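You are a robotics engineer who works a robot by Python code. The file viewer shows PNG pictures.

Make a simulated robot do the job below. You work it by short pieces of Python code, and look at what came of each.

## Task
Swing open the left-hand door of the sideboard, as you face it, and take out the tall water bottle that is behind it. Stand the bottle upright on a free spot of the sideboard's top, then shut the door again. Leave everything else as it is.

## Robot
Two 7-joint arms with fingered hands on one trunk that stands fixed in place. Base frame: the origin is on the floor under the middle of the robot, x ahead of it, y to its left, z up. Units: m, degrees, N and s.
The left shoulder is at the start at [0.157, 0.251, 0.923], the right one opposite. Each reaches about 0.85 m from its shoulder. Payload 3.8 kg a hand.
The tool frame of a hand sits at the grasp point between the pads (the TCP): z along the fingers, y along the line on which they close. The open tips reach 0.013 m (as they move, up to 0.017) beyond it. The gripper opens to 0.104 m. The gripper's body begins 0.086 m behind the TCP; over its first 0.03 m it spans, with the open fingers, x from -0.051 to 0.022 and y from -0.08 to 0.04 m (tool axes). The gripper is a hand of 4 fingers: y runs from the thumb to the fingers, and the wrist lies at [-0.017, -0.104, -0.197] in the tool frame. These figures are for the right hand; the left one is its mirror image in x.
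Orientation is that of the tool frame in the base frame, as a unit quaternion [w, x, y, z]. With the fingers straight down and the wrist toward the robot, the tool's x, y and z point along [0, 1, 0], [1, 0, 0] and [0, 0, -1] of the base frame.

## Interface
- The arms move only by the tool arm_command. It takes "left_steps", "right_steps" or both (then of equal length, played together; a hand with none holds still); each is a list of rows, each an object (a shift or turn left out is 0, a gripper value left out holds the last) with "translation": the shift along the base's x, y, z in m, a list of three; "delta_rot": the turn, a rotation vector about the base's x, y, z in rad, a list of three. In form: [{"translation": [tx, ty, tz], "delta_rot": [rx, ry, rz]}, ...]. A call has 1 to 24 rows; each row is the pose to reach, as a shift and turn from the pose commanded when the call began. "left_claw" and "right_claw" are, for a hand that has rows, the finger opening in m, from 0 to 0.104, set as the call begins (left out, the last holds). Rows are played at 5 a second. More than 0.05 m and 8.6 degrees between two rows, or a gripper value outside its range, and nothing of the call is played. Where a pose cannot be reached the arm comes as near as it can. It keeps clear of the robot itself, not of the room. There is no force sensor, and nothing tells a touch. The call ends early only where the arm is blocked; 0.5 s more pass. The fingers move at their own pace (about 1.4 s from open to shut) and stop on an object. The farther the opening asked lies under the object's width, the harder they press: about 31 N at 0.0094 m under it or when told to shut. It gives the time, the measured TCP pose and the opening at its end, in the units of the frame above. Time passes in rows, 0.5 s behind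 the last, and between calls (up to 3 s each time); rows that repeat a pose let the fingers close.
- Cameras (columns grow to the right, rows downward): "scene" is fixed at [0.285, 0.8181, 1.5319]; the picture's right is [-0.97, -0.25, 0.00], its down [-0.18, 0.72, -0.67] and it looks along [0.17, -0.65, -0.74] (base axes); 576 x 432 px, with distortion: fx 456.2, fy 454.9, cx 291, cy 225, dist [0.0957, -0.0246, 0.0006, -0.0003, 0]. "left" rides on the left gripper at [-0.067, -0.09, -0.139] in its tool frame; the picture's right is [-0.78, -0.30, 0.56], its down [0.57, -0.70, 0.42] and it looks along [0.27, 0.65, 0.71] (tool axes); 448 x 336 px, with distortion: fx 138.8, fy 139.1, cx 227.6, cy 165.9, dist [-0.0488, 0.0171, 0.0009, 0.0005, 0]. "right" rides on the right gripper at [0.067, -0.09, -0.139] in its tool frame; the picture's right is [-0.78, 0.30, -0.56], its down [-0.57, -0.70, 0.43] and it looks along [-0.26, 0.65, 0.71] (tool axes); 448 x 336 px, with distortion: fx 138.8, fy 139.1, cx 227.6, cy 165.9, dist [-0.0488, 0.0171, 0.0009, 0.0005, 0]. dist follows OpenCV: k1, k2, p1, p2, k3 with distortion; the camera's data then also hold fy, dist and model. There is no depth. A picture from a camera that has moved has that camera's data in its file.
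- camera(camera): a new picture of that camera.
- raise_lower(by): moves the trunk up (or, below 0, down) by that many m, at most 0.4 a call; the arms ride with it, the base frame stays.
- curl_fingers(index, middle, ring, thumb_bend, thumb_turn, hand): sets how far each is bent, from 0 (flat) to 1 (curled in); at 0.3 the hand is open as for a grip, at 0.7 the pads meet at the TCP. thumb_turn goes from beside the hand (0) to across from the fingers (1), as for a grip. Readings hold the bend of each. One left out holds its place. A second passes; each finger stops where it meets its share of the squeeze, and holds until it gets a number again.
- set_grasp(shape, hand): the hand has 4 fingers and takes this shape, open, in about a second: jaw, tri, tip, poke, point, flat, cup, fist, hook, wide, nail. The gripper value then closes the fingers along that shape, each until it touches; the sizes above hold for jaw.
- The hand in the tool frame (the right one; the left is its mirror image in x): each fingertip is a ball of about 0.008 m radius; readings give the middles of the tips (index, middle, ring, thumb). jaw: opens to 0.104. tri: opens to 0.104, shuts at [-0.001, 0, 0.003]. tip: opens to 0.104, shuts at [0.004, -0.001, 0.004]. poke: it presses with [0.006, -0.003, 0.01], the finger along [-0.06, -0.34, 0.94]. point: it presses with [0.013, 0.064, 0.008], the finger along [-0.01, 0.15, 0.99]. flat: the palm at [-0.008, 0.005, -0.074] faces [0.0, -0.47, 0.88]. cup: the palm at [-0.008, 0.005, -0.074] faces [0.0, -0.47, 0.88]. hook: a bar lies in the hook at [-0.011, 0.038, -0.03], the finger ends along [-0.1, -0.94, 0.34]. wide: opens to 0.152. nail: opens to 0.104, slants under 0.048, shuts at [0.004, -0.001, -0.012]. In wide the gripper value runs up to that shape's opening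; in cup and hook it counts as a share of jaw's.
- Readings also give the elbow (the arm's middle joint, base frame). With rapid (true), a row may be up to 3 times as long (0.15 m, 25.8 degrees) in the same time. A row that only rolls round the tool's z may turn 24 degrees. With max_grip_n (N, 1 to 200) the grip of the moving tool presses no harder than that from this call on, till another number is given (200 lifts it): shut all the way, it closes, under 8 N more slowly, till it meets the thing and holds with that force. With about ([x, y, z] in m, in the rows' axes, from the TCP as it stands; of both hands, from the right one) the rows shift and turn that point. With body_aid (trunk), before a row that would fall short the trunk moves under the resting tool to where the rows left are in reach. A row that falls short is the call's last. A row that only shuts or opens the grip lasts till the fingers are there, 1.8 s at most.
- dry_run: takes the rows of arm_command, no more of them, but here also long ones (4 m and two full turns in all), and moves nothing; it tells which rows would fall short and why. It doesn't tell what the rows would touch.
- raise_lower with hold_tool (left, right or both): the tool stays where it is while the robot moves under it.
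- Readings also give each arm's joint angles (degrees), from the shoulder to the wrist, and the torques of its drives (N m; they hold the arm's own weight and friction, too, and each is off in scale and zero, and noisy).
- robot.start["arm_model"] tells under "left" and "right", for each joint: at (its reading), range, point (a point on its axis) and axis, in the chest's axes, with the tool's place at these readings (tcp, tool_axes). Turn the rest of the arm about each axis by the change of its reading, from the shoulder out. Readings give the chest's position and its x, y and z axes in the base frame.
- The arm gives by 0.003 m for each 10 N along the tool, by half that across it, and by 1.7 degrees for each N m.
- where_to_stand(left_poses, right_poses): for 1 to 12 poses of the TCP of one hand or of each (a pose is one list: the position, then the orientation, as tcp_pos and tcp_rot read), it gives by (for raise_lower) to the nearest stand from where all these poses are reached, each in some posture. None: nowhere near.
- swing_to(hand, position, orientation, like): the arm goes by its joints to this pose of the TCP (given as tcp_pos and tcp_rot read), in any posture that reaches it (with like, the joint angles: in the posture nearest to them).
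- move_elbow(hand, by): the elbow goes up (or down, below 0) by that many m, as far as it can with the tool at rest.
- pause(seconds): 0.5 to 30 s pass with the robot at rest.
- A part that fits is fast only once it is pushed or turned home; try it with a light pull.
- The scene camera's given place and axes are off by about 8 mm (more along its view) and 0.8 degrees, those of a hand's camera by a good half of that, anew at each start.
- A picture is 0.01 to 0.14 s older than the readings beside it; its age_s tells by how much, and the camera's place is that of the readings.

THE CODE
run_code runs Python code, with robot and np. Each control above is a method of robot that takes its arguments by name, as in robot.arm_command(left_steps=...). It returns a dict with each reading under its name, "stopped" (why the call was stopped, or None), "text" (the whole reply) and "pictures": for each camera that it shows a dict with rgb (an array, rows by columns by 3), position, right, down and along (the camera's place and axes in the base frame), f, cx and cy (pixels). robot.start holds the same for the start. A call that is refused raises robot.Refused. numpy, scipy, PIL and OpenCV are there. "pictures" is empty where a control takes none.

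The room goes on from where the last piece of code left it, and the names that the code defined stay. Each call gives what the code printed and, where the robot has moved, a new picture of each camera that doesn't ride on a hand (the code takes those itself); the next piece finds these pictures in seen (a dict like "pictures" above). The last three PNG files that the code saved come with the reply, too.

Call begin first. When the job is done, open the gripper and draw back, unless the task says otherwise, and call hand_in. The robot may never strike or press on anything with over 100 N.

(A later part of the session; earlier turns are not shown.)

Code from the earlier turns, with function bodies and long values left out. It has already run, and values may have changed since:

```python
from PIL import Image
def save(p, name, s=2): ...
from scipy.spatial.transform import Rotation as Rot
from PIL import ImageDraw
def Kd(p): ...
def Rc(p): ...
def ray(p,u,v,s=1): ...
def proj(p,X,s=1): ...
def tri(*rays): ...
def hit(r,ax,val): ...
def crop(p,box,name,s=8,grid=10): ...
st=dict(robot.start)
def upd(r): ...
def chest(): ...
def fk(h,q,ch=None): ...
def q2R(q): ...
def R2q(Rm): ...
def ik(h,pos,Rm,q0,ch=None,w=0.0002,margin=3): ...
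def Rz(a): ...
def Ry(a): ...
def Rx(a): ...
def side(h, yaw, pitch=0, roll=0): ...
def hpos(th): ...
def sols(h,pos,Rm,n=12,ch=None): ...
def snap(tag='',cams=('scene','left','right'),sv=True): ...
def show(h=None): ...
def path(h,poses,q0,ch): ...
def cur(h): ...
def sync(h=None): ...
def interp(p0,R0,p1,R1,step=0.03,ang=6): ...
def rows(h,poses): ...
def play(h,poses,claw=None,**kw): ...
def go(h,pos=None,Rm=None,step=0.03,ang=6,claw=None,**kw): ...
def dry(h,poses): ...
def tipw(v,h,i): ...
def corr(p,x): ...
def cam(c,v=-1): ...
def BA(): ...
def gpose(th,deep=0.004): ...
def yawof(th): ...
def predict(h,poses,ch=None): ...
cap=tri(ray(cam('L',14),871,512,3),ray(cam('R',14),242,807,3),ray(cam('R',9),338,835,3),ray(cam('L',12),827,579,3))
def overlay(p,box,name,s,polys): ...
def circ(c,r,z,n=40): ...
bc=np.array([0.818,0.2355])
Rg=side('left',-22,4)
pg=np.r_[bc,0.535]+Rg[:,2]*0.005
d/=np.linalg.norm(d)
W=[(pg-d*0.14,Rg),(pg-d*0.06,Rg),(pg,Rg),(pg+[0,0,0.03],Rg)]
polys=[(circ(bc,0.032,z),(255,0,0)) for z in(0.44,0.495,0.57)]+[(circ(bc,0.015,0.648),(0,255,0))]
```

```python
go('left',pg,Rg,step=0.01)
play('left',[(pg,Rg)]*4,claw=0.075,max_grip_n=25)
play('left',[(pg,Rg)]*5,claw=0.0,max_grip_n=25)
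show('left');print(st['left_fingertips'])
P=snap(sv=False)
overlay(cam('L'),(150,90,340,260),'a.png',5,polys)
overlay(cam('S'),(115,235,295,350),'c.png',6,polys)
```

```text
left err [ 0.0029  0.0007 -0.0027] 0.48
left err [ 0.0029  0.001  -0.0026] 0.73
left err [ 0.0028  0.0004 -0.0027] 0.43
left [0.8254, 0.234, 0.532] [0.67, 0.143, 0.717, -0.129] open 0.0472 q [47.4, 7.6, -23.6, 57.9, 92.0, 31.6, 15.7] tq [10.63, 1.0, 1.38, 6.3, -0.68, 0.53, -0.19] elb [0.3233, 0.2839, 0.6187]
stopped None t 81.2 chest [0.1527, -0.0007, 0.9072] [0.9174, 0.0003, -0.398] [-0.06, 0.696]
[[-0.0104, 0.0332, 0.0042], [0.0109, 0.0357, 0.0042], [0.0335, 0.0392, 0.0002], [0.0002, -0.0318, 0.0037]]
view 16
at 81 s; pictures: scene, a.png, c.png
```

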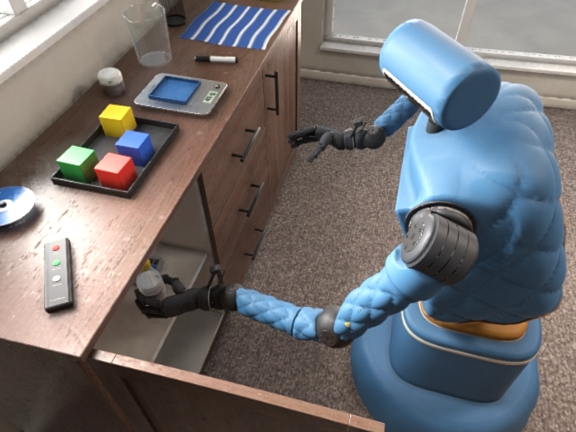

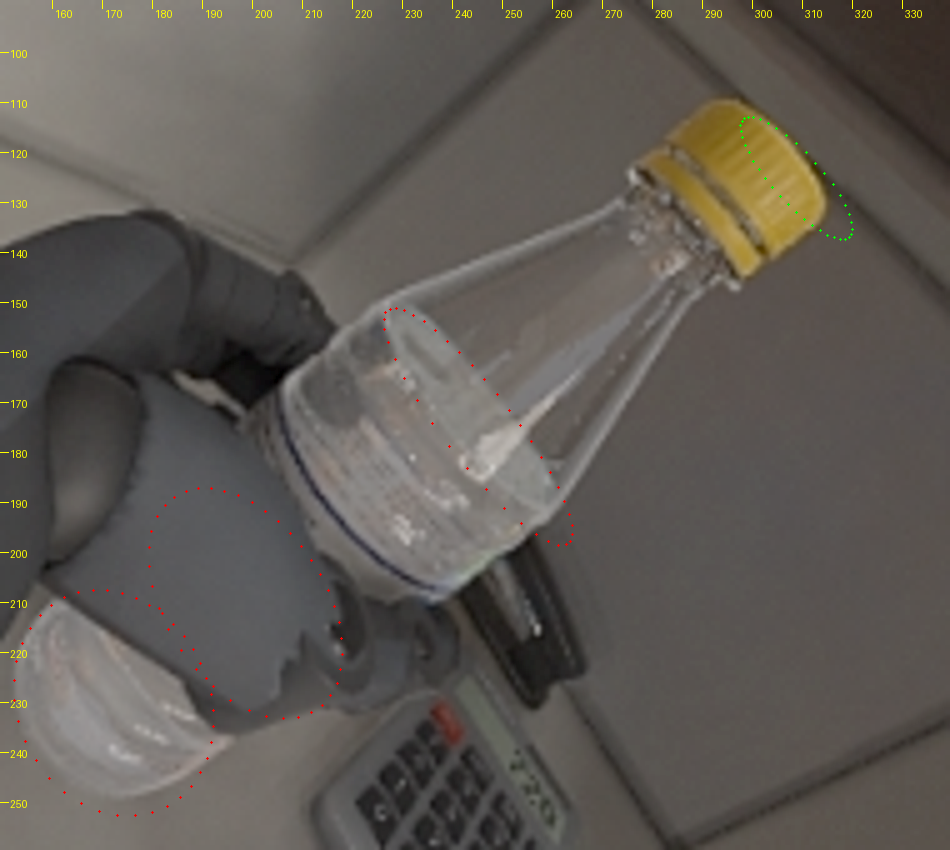

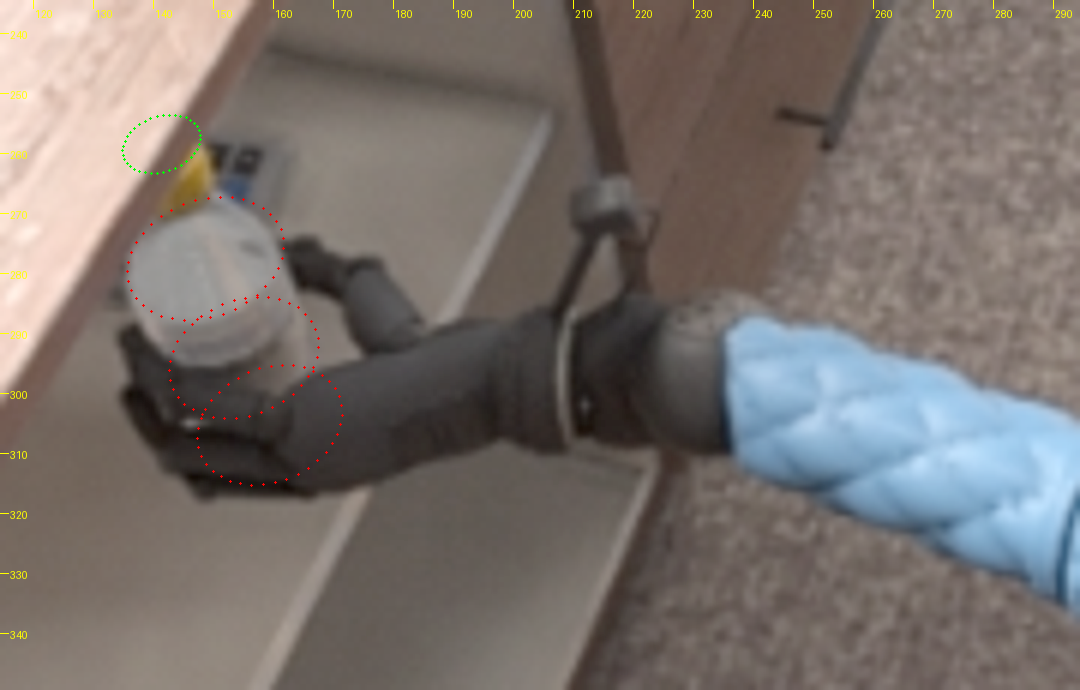

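```python
gz=cur('left')[0][2]
go('left',pg+[0,0,0.027],Rg,step=0.006)
show('left');print(st['left_fingertips'])
P=snap(sv=False)
overlay(cam('L'),(140,90,340,270),'a.png',5,polys)
overlay(cam('R'),(50,230,190,336),'b.png',7,polys)
overlay(cam('S'),(115,235,295,350),'c.png',6,polys)
```

```text
left err [ 0.0007 -0.0009  0.0001] 0.31
left [0.8233, 0.2327, 0.5618] [0.67, 0.142, 0.717, -0.13] open 0.0465 q [45.1, 6.9, -19.4, 66.2, 100.1, 29.5, 2.7] tq [13.46, 0.2, 1.65, 9.39, -1.39, 0.27, 0.0] elb [0.3118, 0.2788, 0.6121]
stopped None t 82.6 chest [0.1531, -0.0005, 0.9071] [0.9172, 0.0003, -0.3985] [-0.06, 0.696]
[[-0.01, 0.0337, 0.0036], [0.0114, 0.0359, 0.0031], [0.0328, 0.0383, -0.0003], [0.0002, -0.0318, 0.0037]]
view 17
at 83 s; pictures: scene, a.png, b.png, c.png
```

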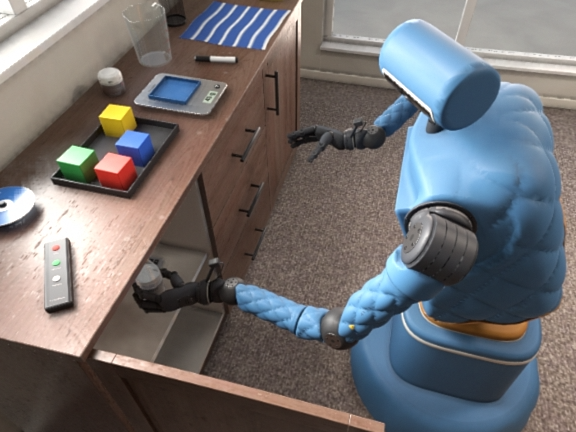

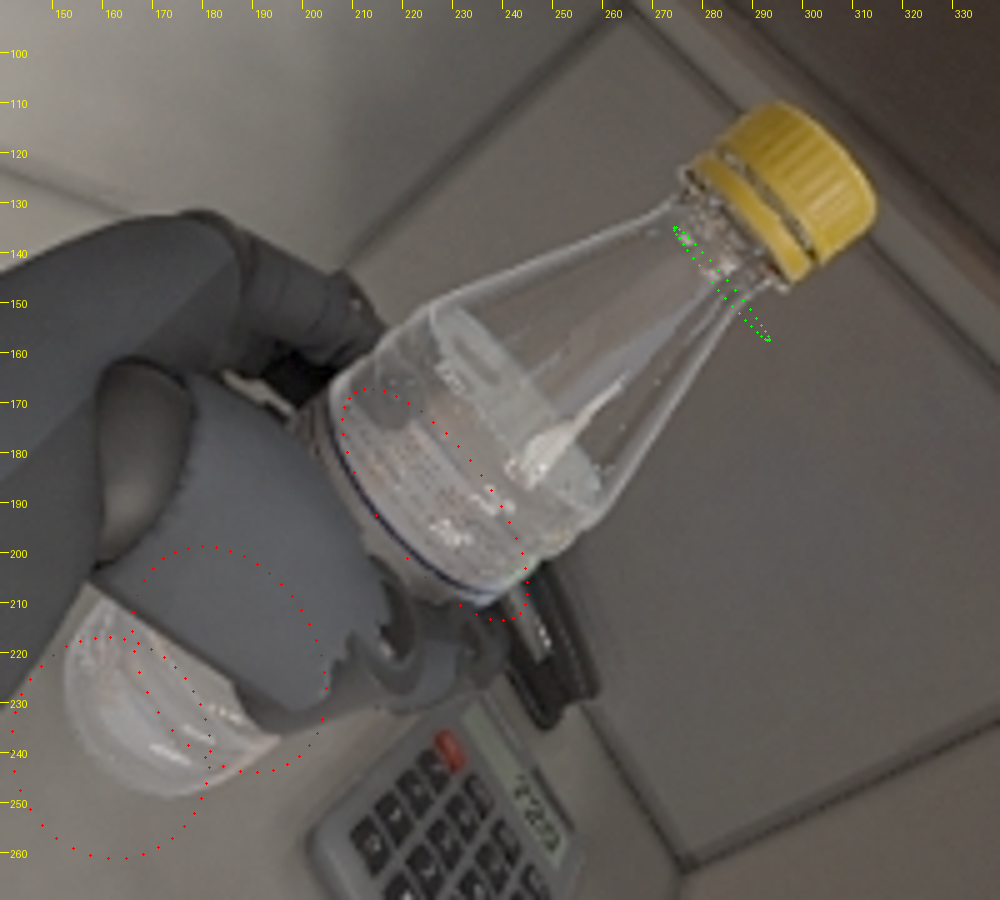

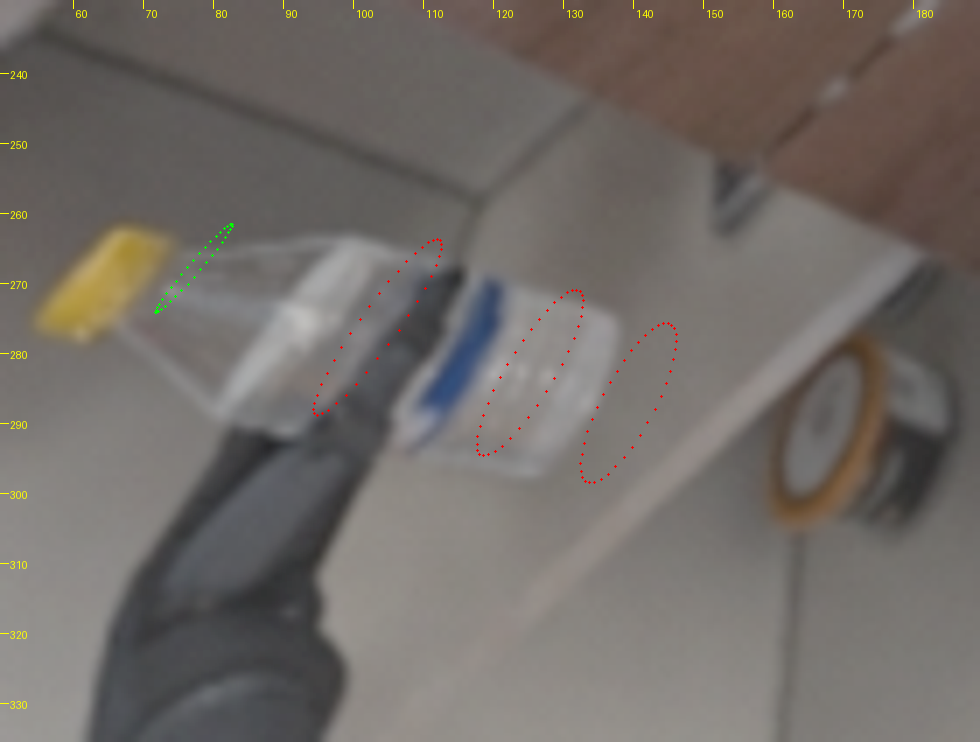

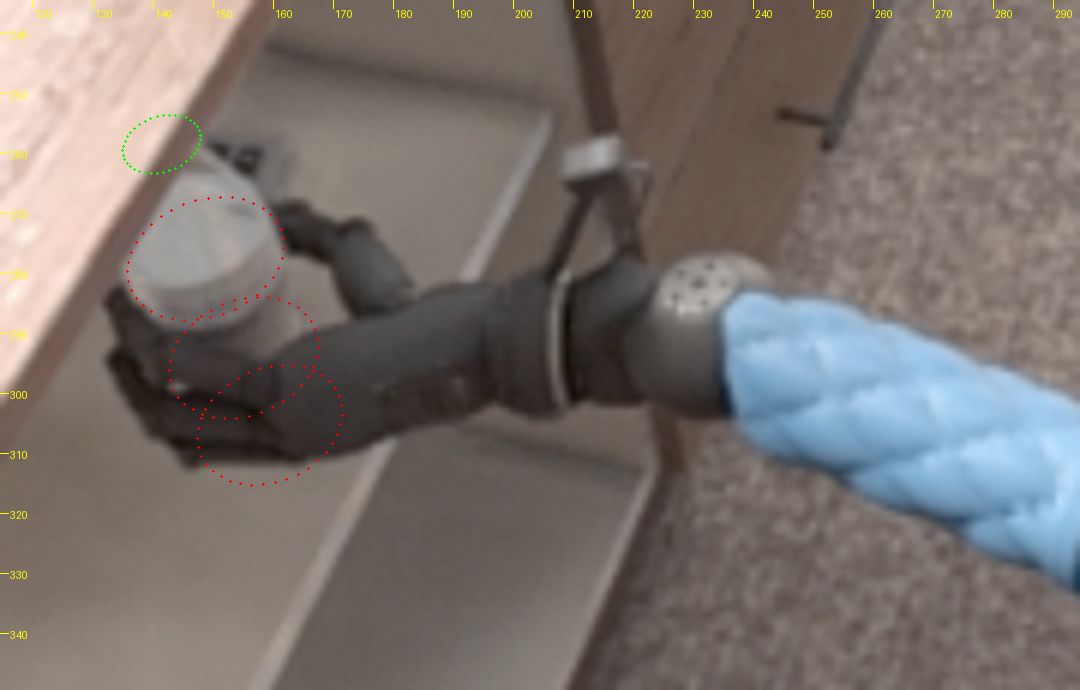

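```python
go('left',[0.63,0.26,0.565],Rg,step=0.014);show('left')
for i in range(3):
    r=upd(robot.raise_lower(by=0.1));sync('right');show('left')
    if r['stopped']: break
sync()
P=snap()
```

```text
left err [-0.0002  0.0014 -0.0004] 0.33
left [0.6298, 0.2614, 0.5646] [0.67, 0.142, 0.717, -0.129] open 0.0462 q [12.4, 22.6, -22.3, 107.3, 108.1, 41.5, -2.8] tq [5.88, 4.78, 2.7, 8.86, -1.66, 0.11, -0.01] elb [0.1379, 0.3663, 0.6004]
stopped None t 85.9 chest [0.1515, 0.0001, 0.9088] [0.9179, 0.0001, -0.3969] [-0.06, 0.696]
left [0.6307, 0.2613, 0.6614] [0.67, 0.143, 0.717, -0.129] open 0.0459 q [10.2, 13.6, -15.1, 99.3, 107.5, 31.8, -7.7] tq [7.77, 3.44, 2.11, 10.02, -1.26, -0.16, -0.09] elb [0.1201, 0.3191, 0.6876]
stopped None t 87.7 chest [0.1055, -0.0006, 1.0083] [0.9621, 0.0001, -0.2728] [-0.16, 0.596]
left [0.6309, 0.2599, 0.7623] [0.671, 0.143, 0.716, -0.129] open 0.0459 q [10.0, 8.2, -10.9, 91.5, 105.4, 26.1, -9.2] tq [8.47, 2.74, 1.15, 9.99, -1.04, -0.14, -0.09] elb [0.1134, 0.2902, 0.7867]
stopped None t 89.4 chest [0.0666, -0.0002, 1.1097] [0.9859, 0.0001, -0.1671] [-0.26, 0.496]
left [0.6326, 0.2615, 0.8622] [0.67, 0.143, 0.717, -0.129] open 0.0459 q [10.2, 3.9, -6.6, 85.1, 101.8, 21.3, -9.3] tq [9.74, 1.88, 0.48, 10.12, -0.86, -0.14, -0.08] elb [0.1142, 0.2668, 0.8907]
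stopped None t 91.2 chest [0.0363, -0.0007, 1.21] [0.9961, 0.0001, -0.0887] [-0.36, 0.396]
view 18
at 91 s; pictures: scene, scene.png, left.png, right.png
```

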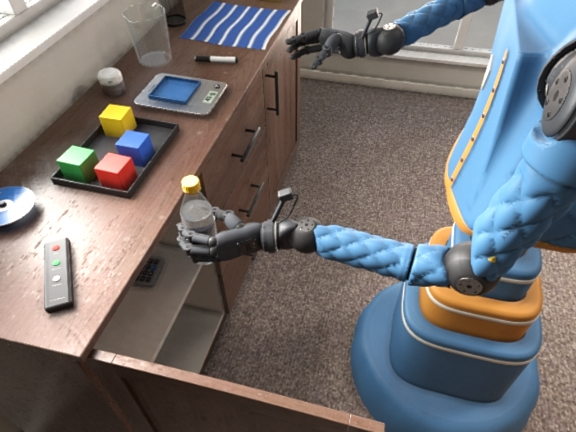

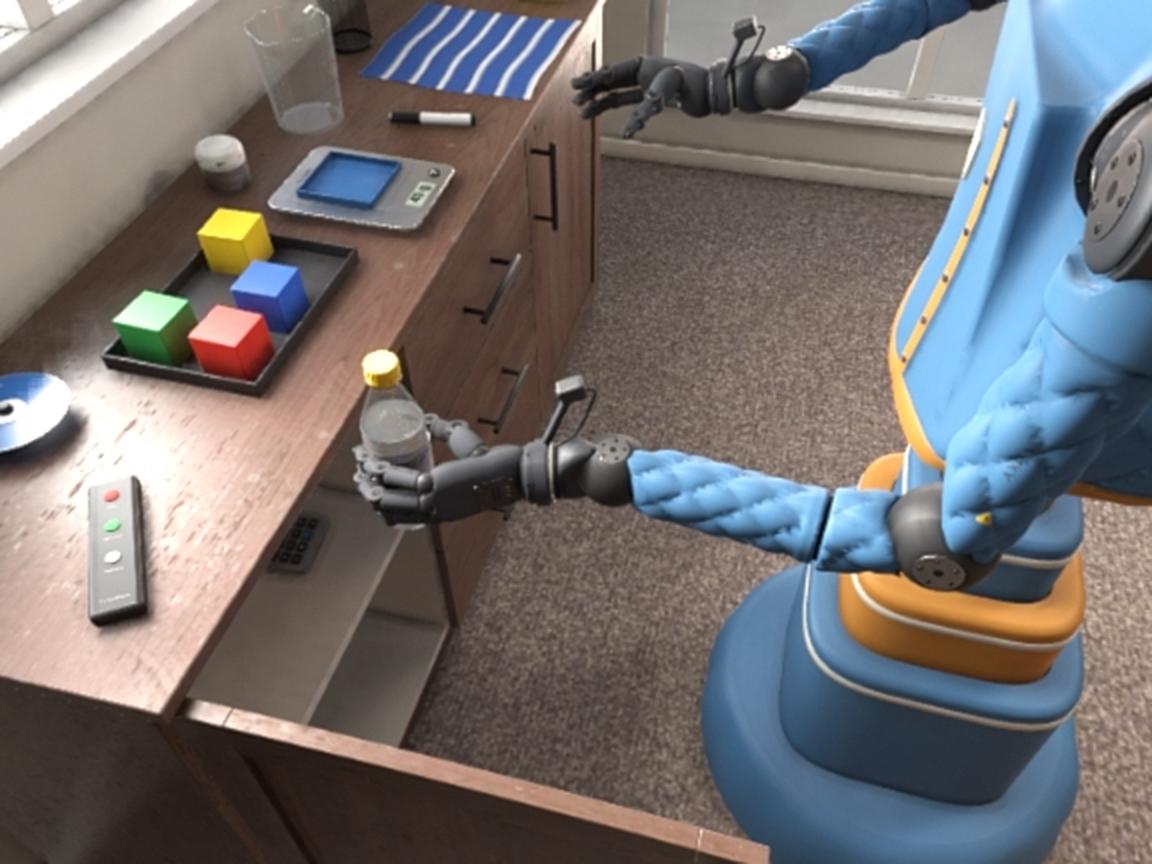

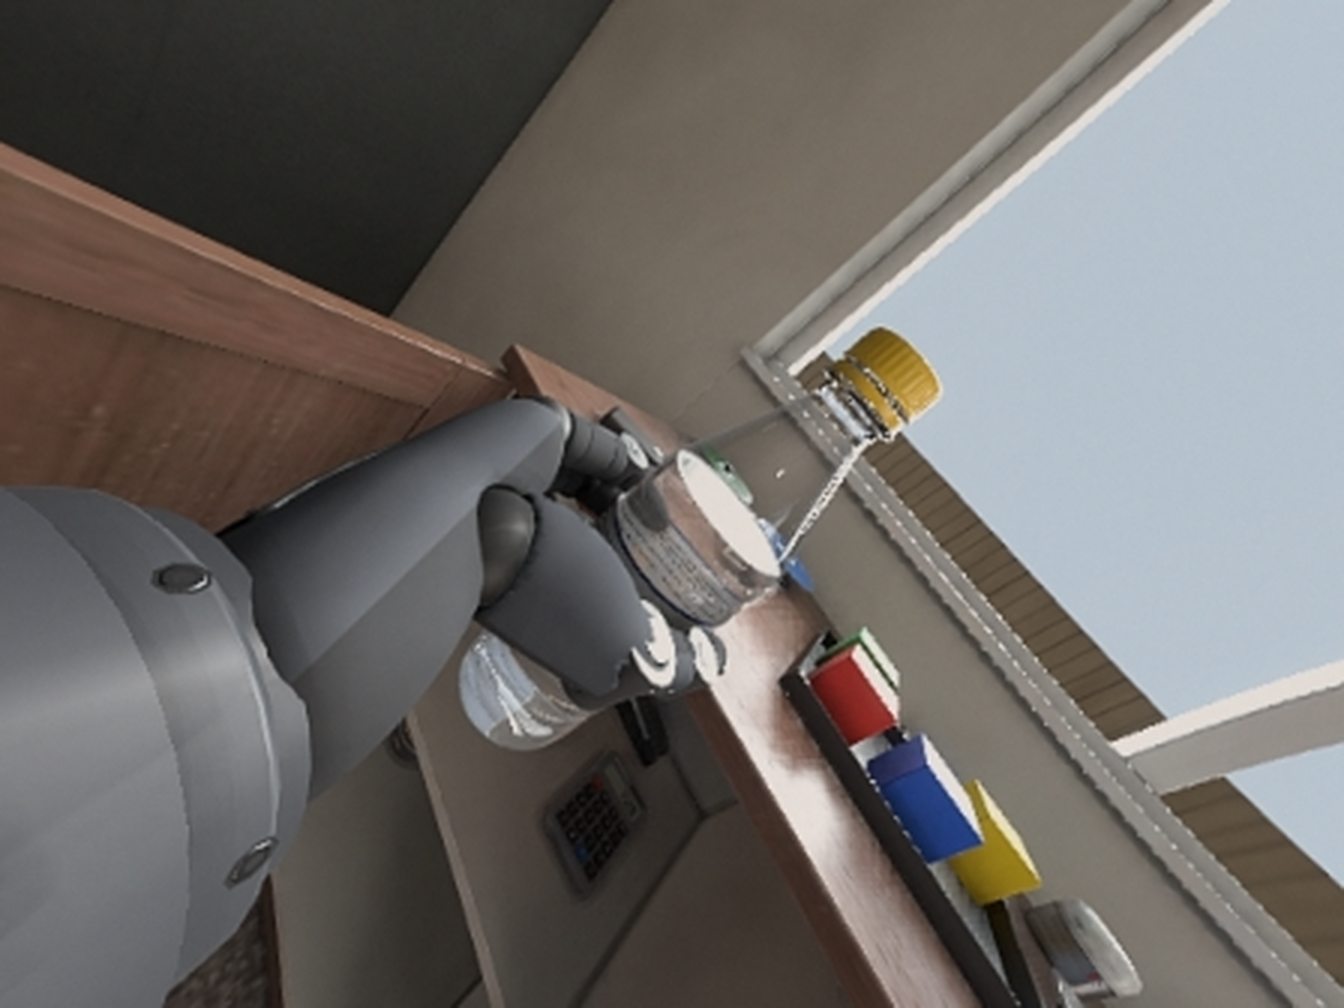

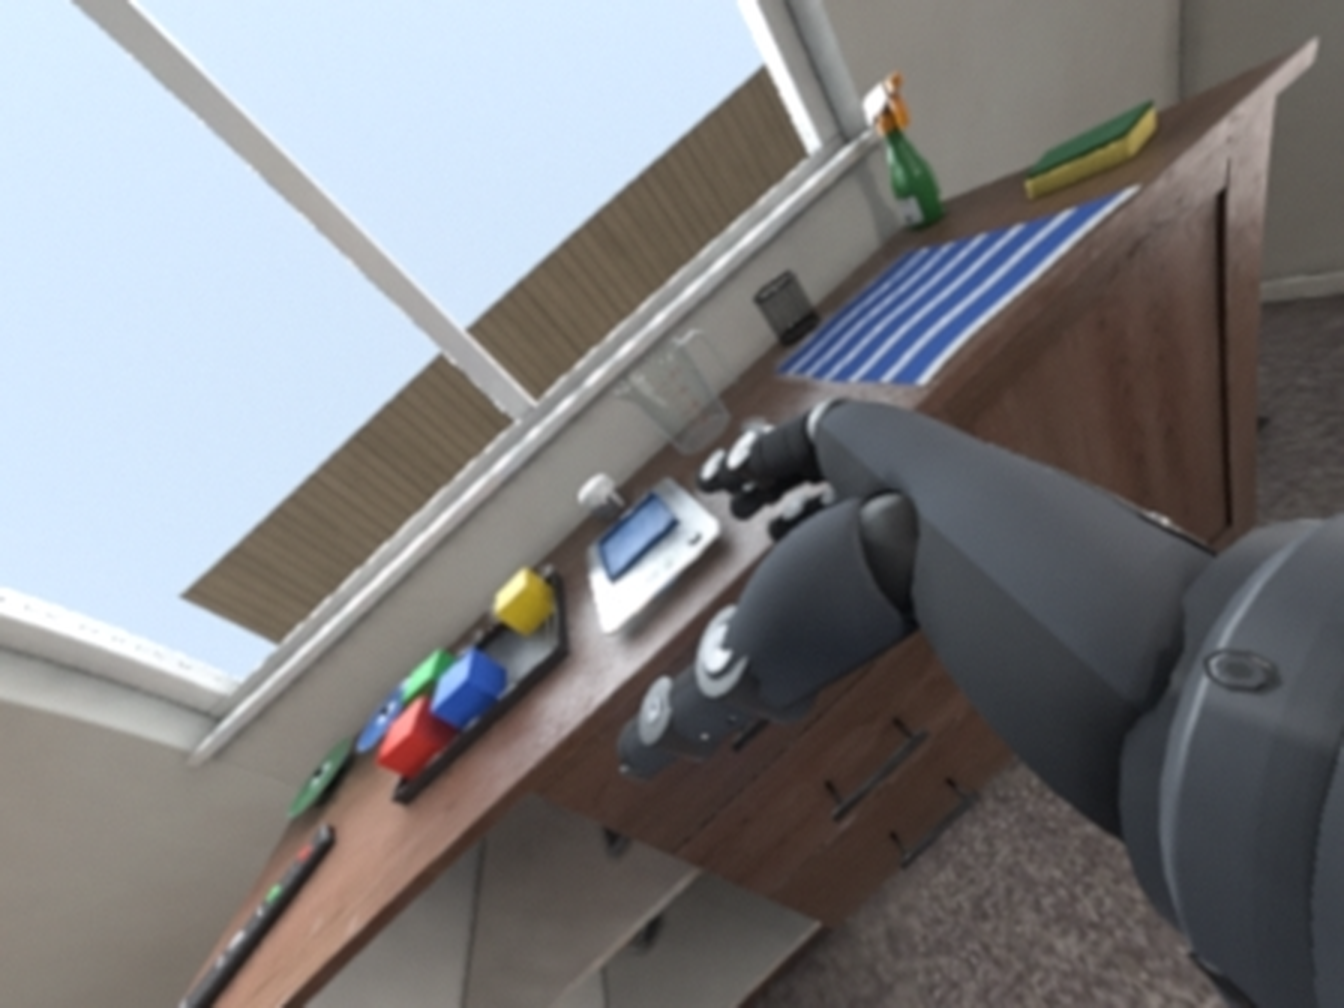

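```python
go('left',[0.64,0.28,0.945],Rg,step=0.015)
r=upd(robot.raise_lower(by=-0.11,hold_tool='left'));sync();show()
W=[(np.array([0.60,-0.12,0.83]),side('right',75,5))]
predict('right',W);dry('right',W)
go('right',*W[0],step=0.025,ang=5);show('right')
P=snap()
S=cam('S');print('remote',[hit(ray(S,*u,2),2,0.797) for u in[(147,613),(141,485),(93,627)]],'tray',[hit(ray(S,*u,2),2,0.797) for u in[(260,395),(108,368)]])
```

```text
left err [-0.0021 -0.0008  0.0018] 0.18
left [0.6386, 0.2795, 0.9476] [0.67, 0.142, 0.717, -0.129] open 0.0458 q [21.8, 24.2, -15.8, 120.2, 151.9, 54.7, -45.3] tq [10.0, 5.83, 4.03, 7.8, -1.64, -1.73, 0.0] elb [0.1724, 0.3731, 0.8095]
right [0.5505, -0.2801, 0.8418] [-0.233, 0.732, 0.303, 0.564] open 0.1035 q [17.5, 67.1, -41.7, 123.5, 145.4, 40.0, -3.7] tq [7.09, 7.79, 3.77, 3.03, -1.02, 0.23, 0.02] elb [0.1254, -0.5408, 0.9556]
stopped None t 95.3 chest [0.0691, -0.001, 1.0979] [0.9844, 0.0, -0.1761] [-0.25, 0.506]
[ 0.6  -0.12  0.83] [ 34.  42. -47.  98. 141.   1.  -8.] 0.0 elb [ 0.21 -0.45  0.87] wr [ 0.45 -0.28  0.83]
every row is in reach
right fingertips at the last pose, as now bent (base frame): [[0.657, -0.131, 0.84], [0.658, -0.132, 0.817], [0.656, -0.138, 0.793], [0.541, -0.103, 0.828]]
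right err [-0.0015  0.0001 -0.0029] 0.35
right [0.5985, -0.1199, 0.8271] [-0.412, 0.587, 0.447, 0.535] open 0.1035 q [32.5, 42.7, -45.8, 99.2, 137.7, 1.3, -5.0] tq [11.2, 4.58, 3.68, 4.64, -0.2, 0.19, 0.02] elb [0.1975, -0.4536, 0.8737]
stopped None t 97.9 chest [0.0688, 0.0002, 1.0998] [0.9843, 0.0, -0.1767] [-0.25, 0.506]
view 19
remote [array([0.7944, 0.4646, 0.797 ]), array([0.8874, 0.3302, 0.797 ]), array([0.8318, 0.4888, 0.797 ])] tray [array([0.8366, 0.1786, 0.797 ]), array([1.0228, 0.1827, 0.797 ])]
at 98 s; pictures: scene, scene.png, left.png, right.png
```

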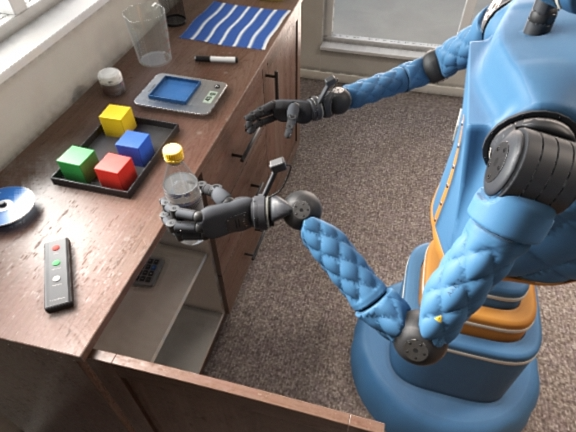

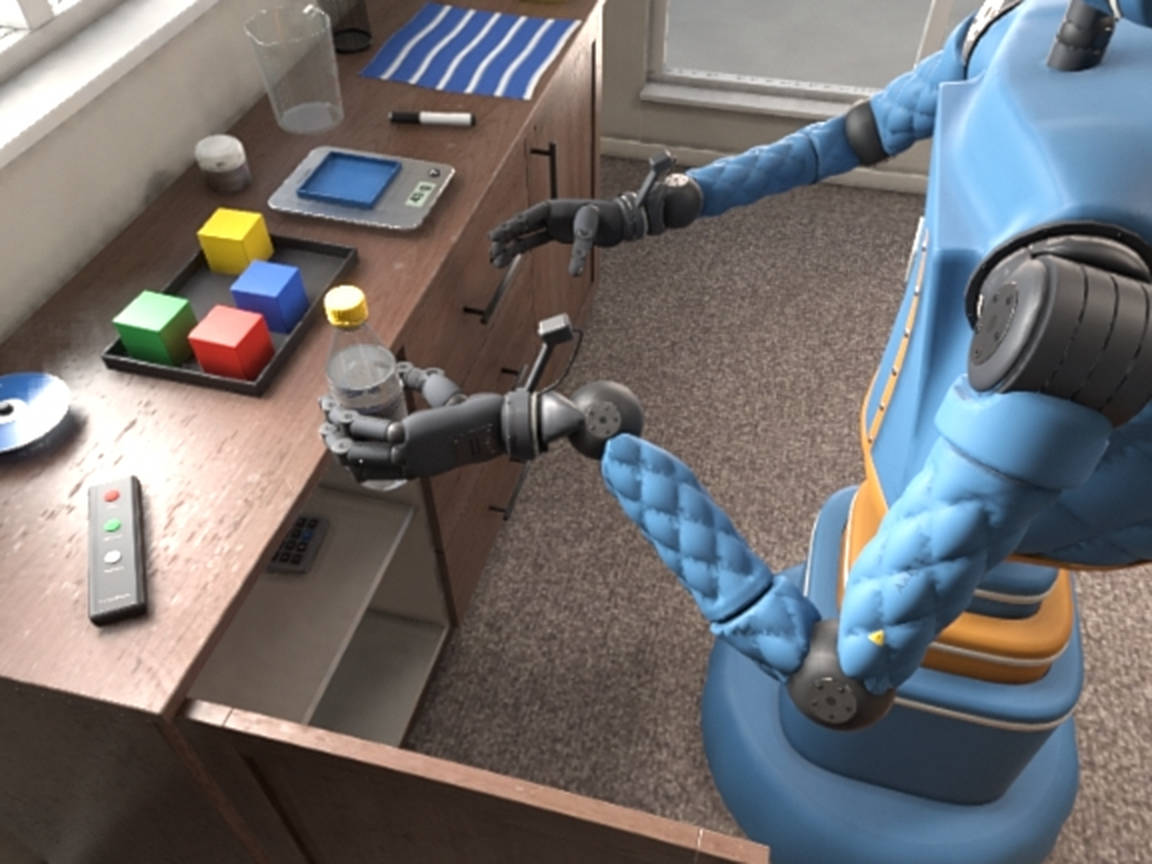

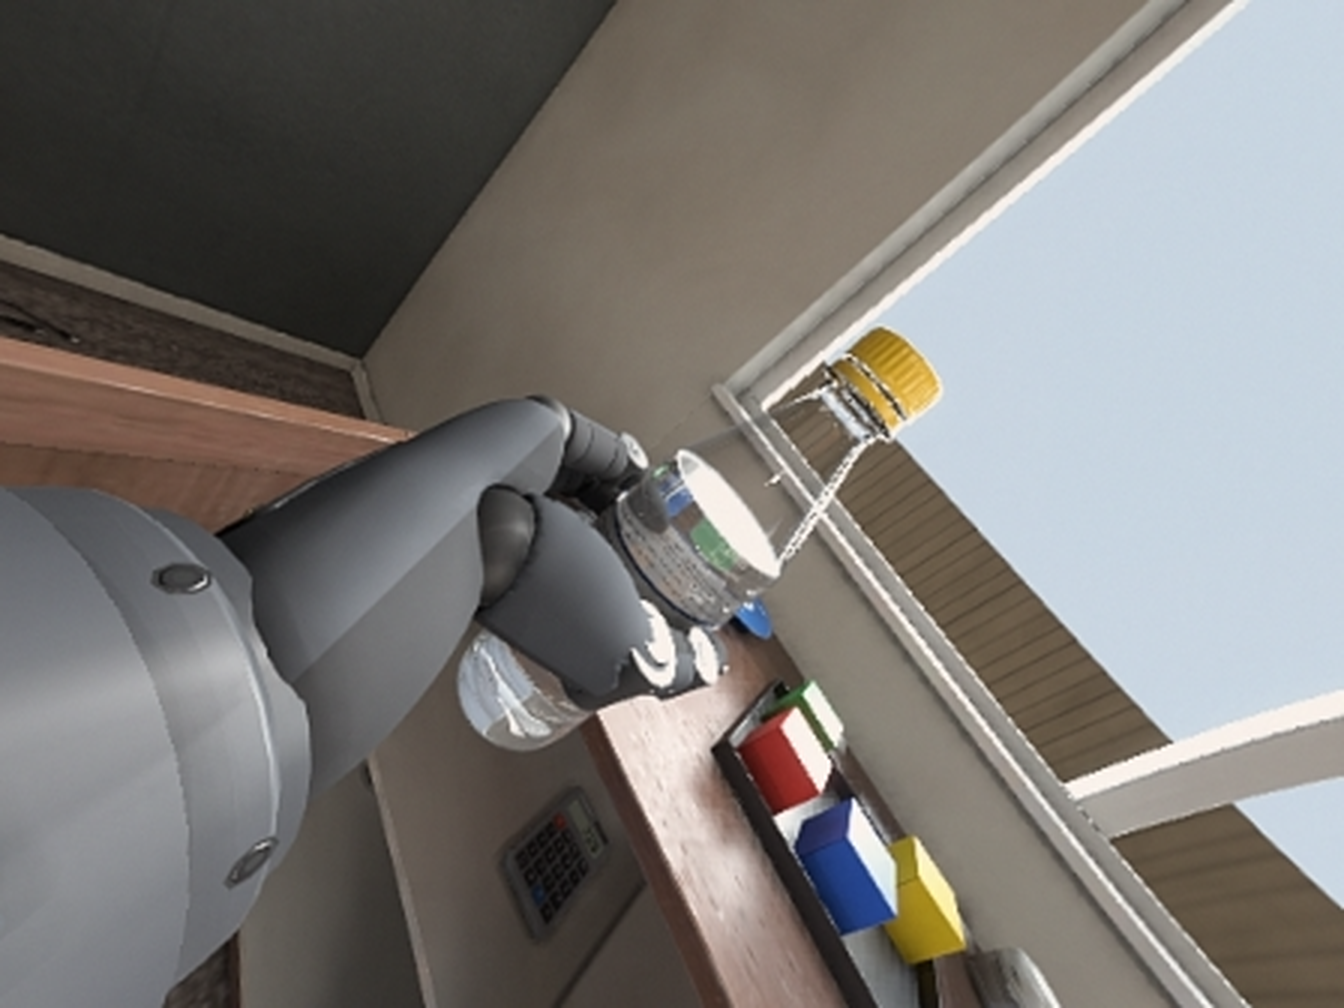

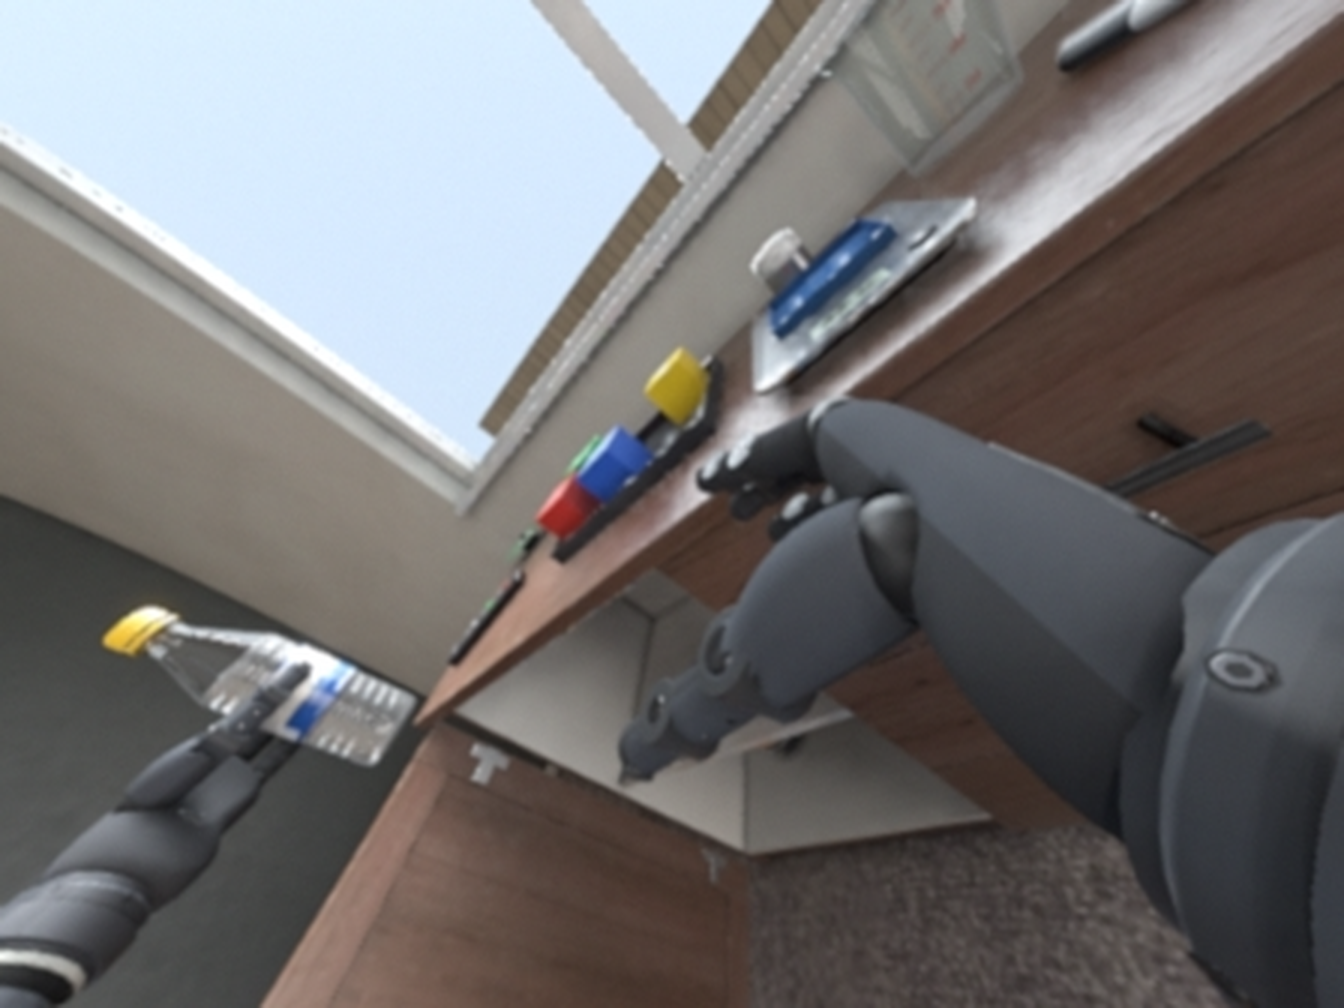

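```python
c1=tri(ray(cam('L'),889,373,3),ray(cam('R'),140,631,3),ray(cam('S'),346,306,2));print('cap',c1)
c2=tri(ray(cam('L'),508,700,3),ray(cam('R'),396,730,3),ray(cam('S'),381,467,2));print('bot',c2)
ax=c1[0]-c2[0];print(ax,np.degrees(np.arctan2(ax[:2],ax[2])),cur('left')[0])
def bpolys(b,a):
    a=a/np.linalg.norm(a);Q=Rot.align_vectors([a],[[0,0,1]])[0].as_matrix()
    return [(b+circ([0,0],r,z)@Q.T,col) for r,z,col in[(0.031,0,(255,0,0)),(0.031,0.055,(255,0,0)),(0.031,0.13,(255,0,0)),(0.015,0.208,(0,255,0))]]
b0=c1[0]-ax/np.linalg.norm(ax)*0.2
pl_=bpolys(b0,ax)
overlay(cam('L'),(140,90,340,270),'a.png',5,pl_)
overlay(cam('R'),(20,185,160,275),'b.png',7,pl_)
overlay(cam('S'),(140,135,230,255),'c.png',8,pl_)
```

```text
cap (array([0.6259, 0.2902, 1.0547]), [0.0012, 0.0019, 0.0014])
bot (array([0.6327, 0.2819, 0.8453]), [0.0046, 0.0024, 0.0045])
[-0.0068  0.0082  0.2094] [-1.8648  2.2514] [0.6382 0.2798 0.947 ]
at 98 s; pictures: a.png, b.png, c.png
```

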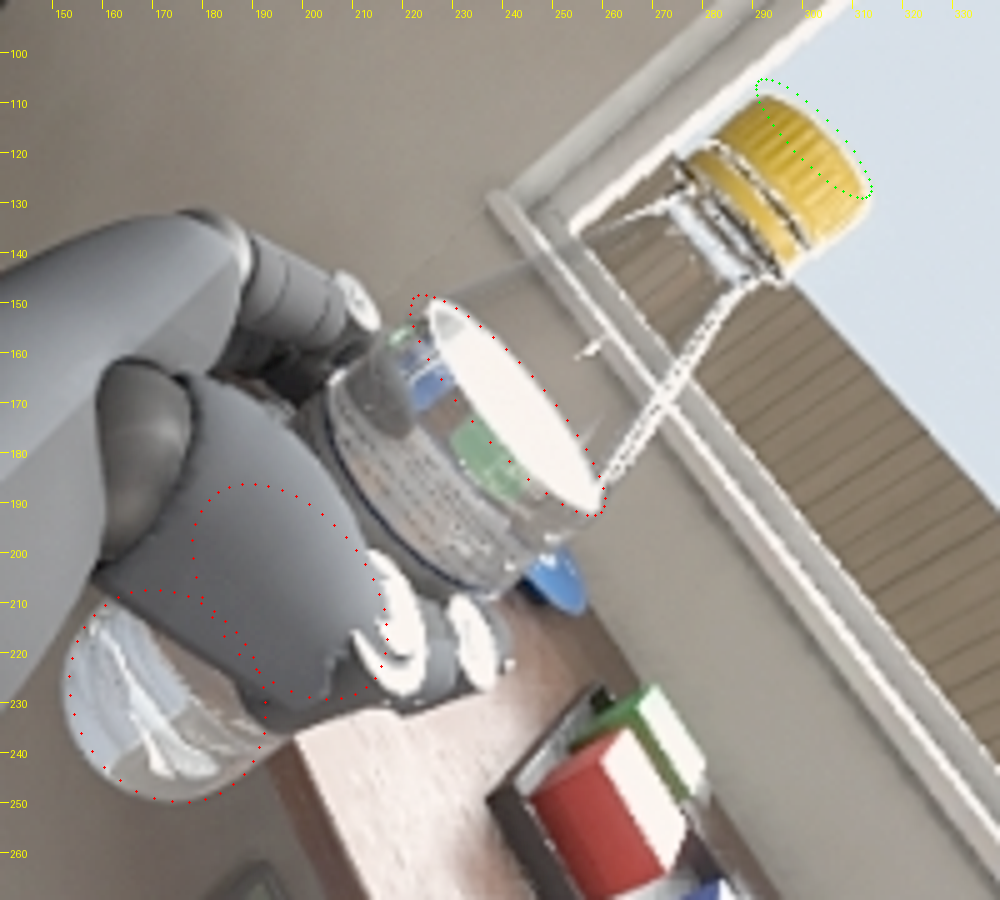

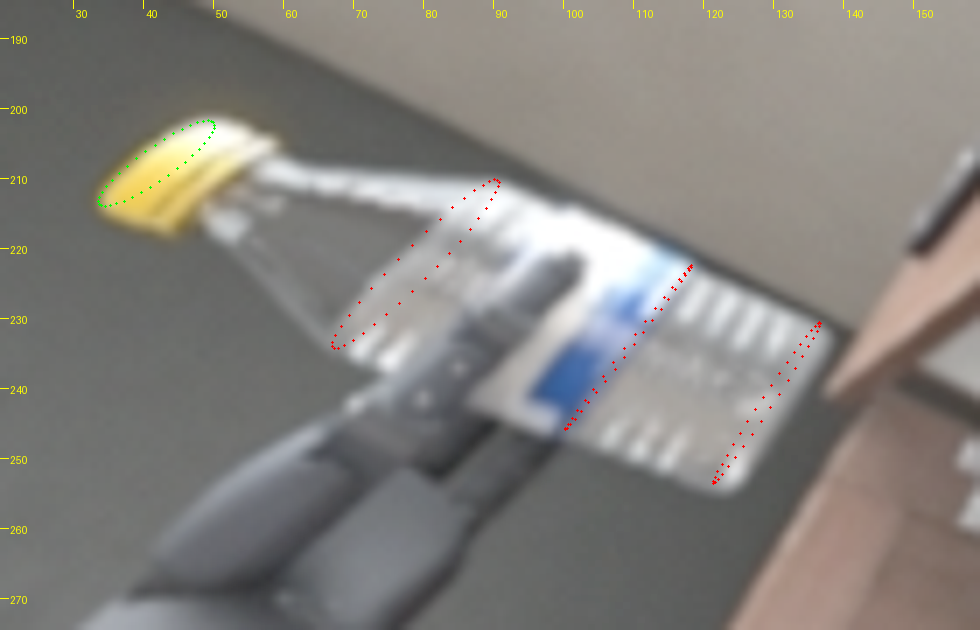

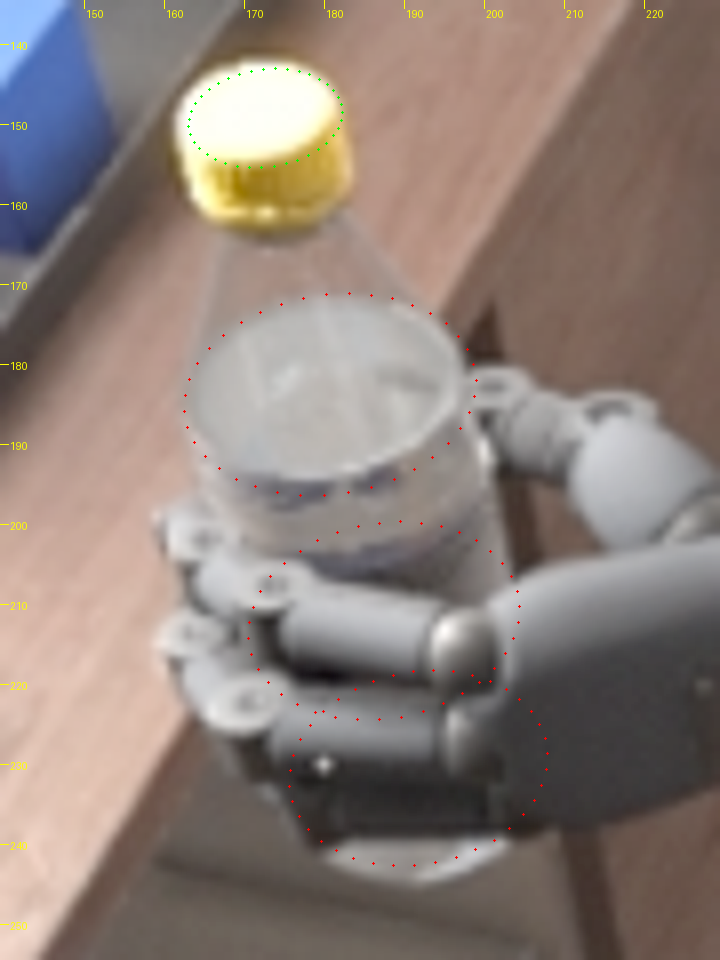

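```python
pc,Rcur=cur('left');a=ax/np.linalg.norm(ax)
bl=Rcur.T@(c1[0]-a*0.2055-pc); al=Rcur.T@a;print(bl,al)
Q=Rot.align_vectors([[0,0,1]],[a])[0].as_matrix();Rp=Q@Rcur
spot=np.array([0.812,0.272,0.797])
def tp(dz): return spot+[0,0,dz]-Rp@bl
W=[(tp(0.05),Rp),(tp(0.02),Rp),(tp(0),Rp)]
predict('left',W);dry('left',W)
go('left',*W[0],step=0.015);go('left',*W[1],step=0.008);show('left')
P=snap(sv=False)
def bnow():
    pc,Rcur=cur('left');return pc+Rcur@bl,Rcur@al
print(bnow())
pl_=bpolys(*bnow())+[(circ(spot,0.031,0.797),(0,0,255))]
overlay(cam('R'),(100,140,220,230),'b.png',8,pl_)
overlay(cam('S'),(20,130,200,280),'c.png',6,pl_)
save(P['left'],'left.png',3)
```

```text
[ 0.0977 -0.0002  0.0006] [-0.9932  0.0267 -0.1129]
[0.821 0.266 0.944] [ 52.  13. -20.  72. 148.  38. -43.] 0.0 elb [0.32 0.31 0.88] wr [0.6  0.24 0.95]
[0.821 0.266 0.914] [ 50.  11. -20.  69. 142.  34. -38.] 0.0 elb [0.31 0.3  0.87] wr [0.6  0.24 0.92]
[0.821 0.266 0.894] [ 49.  10. -19.  66. 137.  32. -34.] 0.0 elb [0.31 0.3  0.87] wr [0.6  0.24 0.9 ]
every row is in reach
left fingertips at the last pose, as now bent (base frame): [[0.837, 0.294, 0.904], [0.834, 0.298, 0.883], [0.83, 0.302, 0.862], [0.812, 0.236, 0.893]]
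left err [-0.0002  0.0005 -0.0015] 0.53
left err [-0.0008  0.0015 -0.0005] 0.53
left [0.82, 0.2674, 0.9136] [0.657, 0.148, 0.73, -0.12] open 0.0459 q [49.3, 12.4, -20.5, 71.1, 142.9, 36.1, -37.6] tq [16.83, 2.34, 2.77, 8.87, -1.36, -1.34, 0.01] elb [0.3085, 0.3097, 0.8702]
stopped None t 103.2 chest [0.0698, -0.0004, 1.0976] [0.9841, 0.0, -0.1774] [-0.25, 0.506]
view 20
(array([0.8113, 0.2727, 0.8164]), array([-0.0012,  0.0085,  1.    ]))
at 103 s; pictures: scene, b.png, c.png, left.png
```

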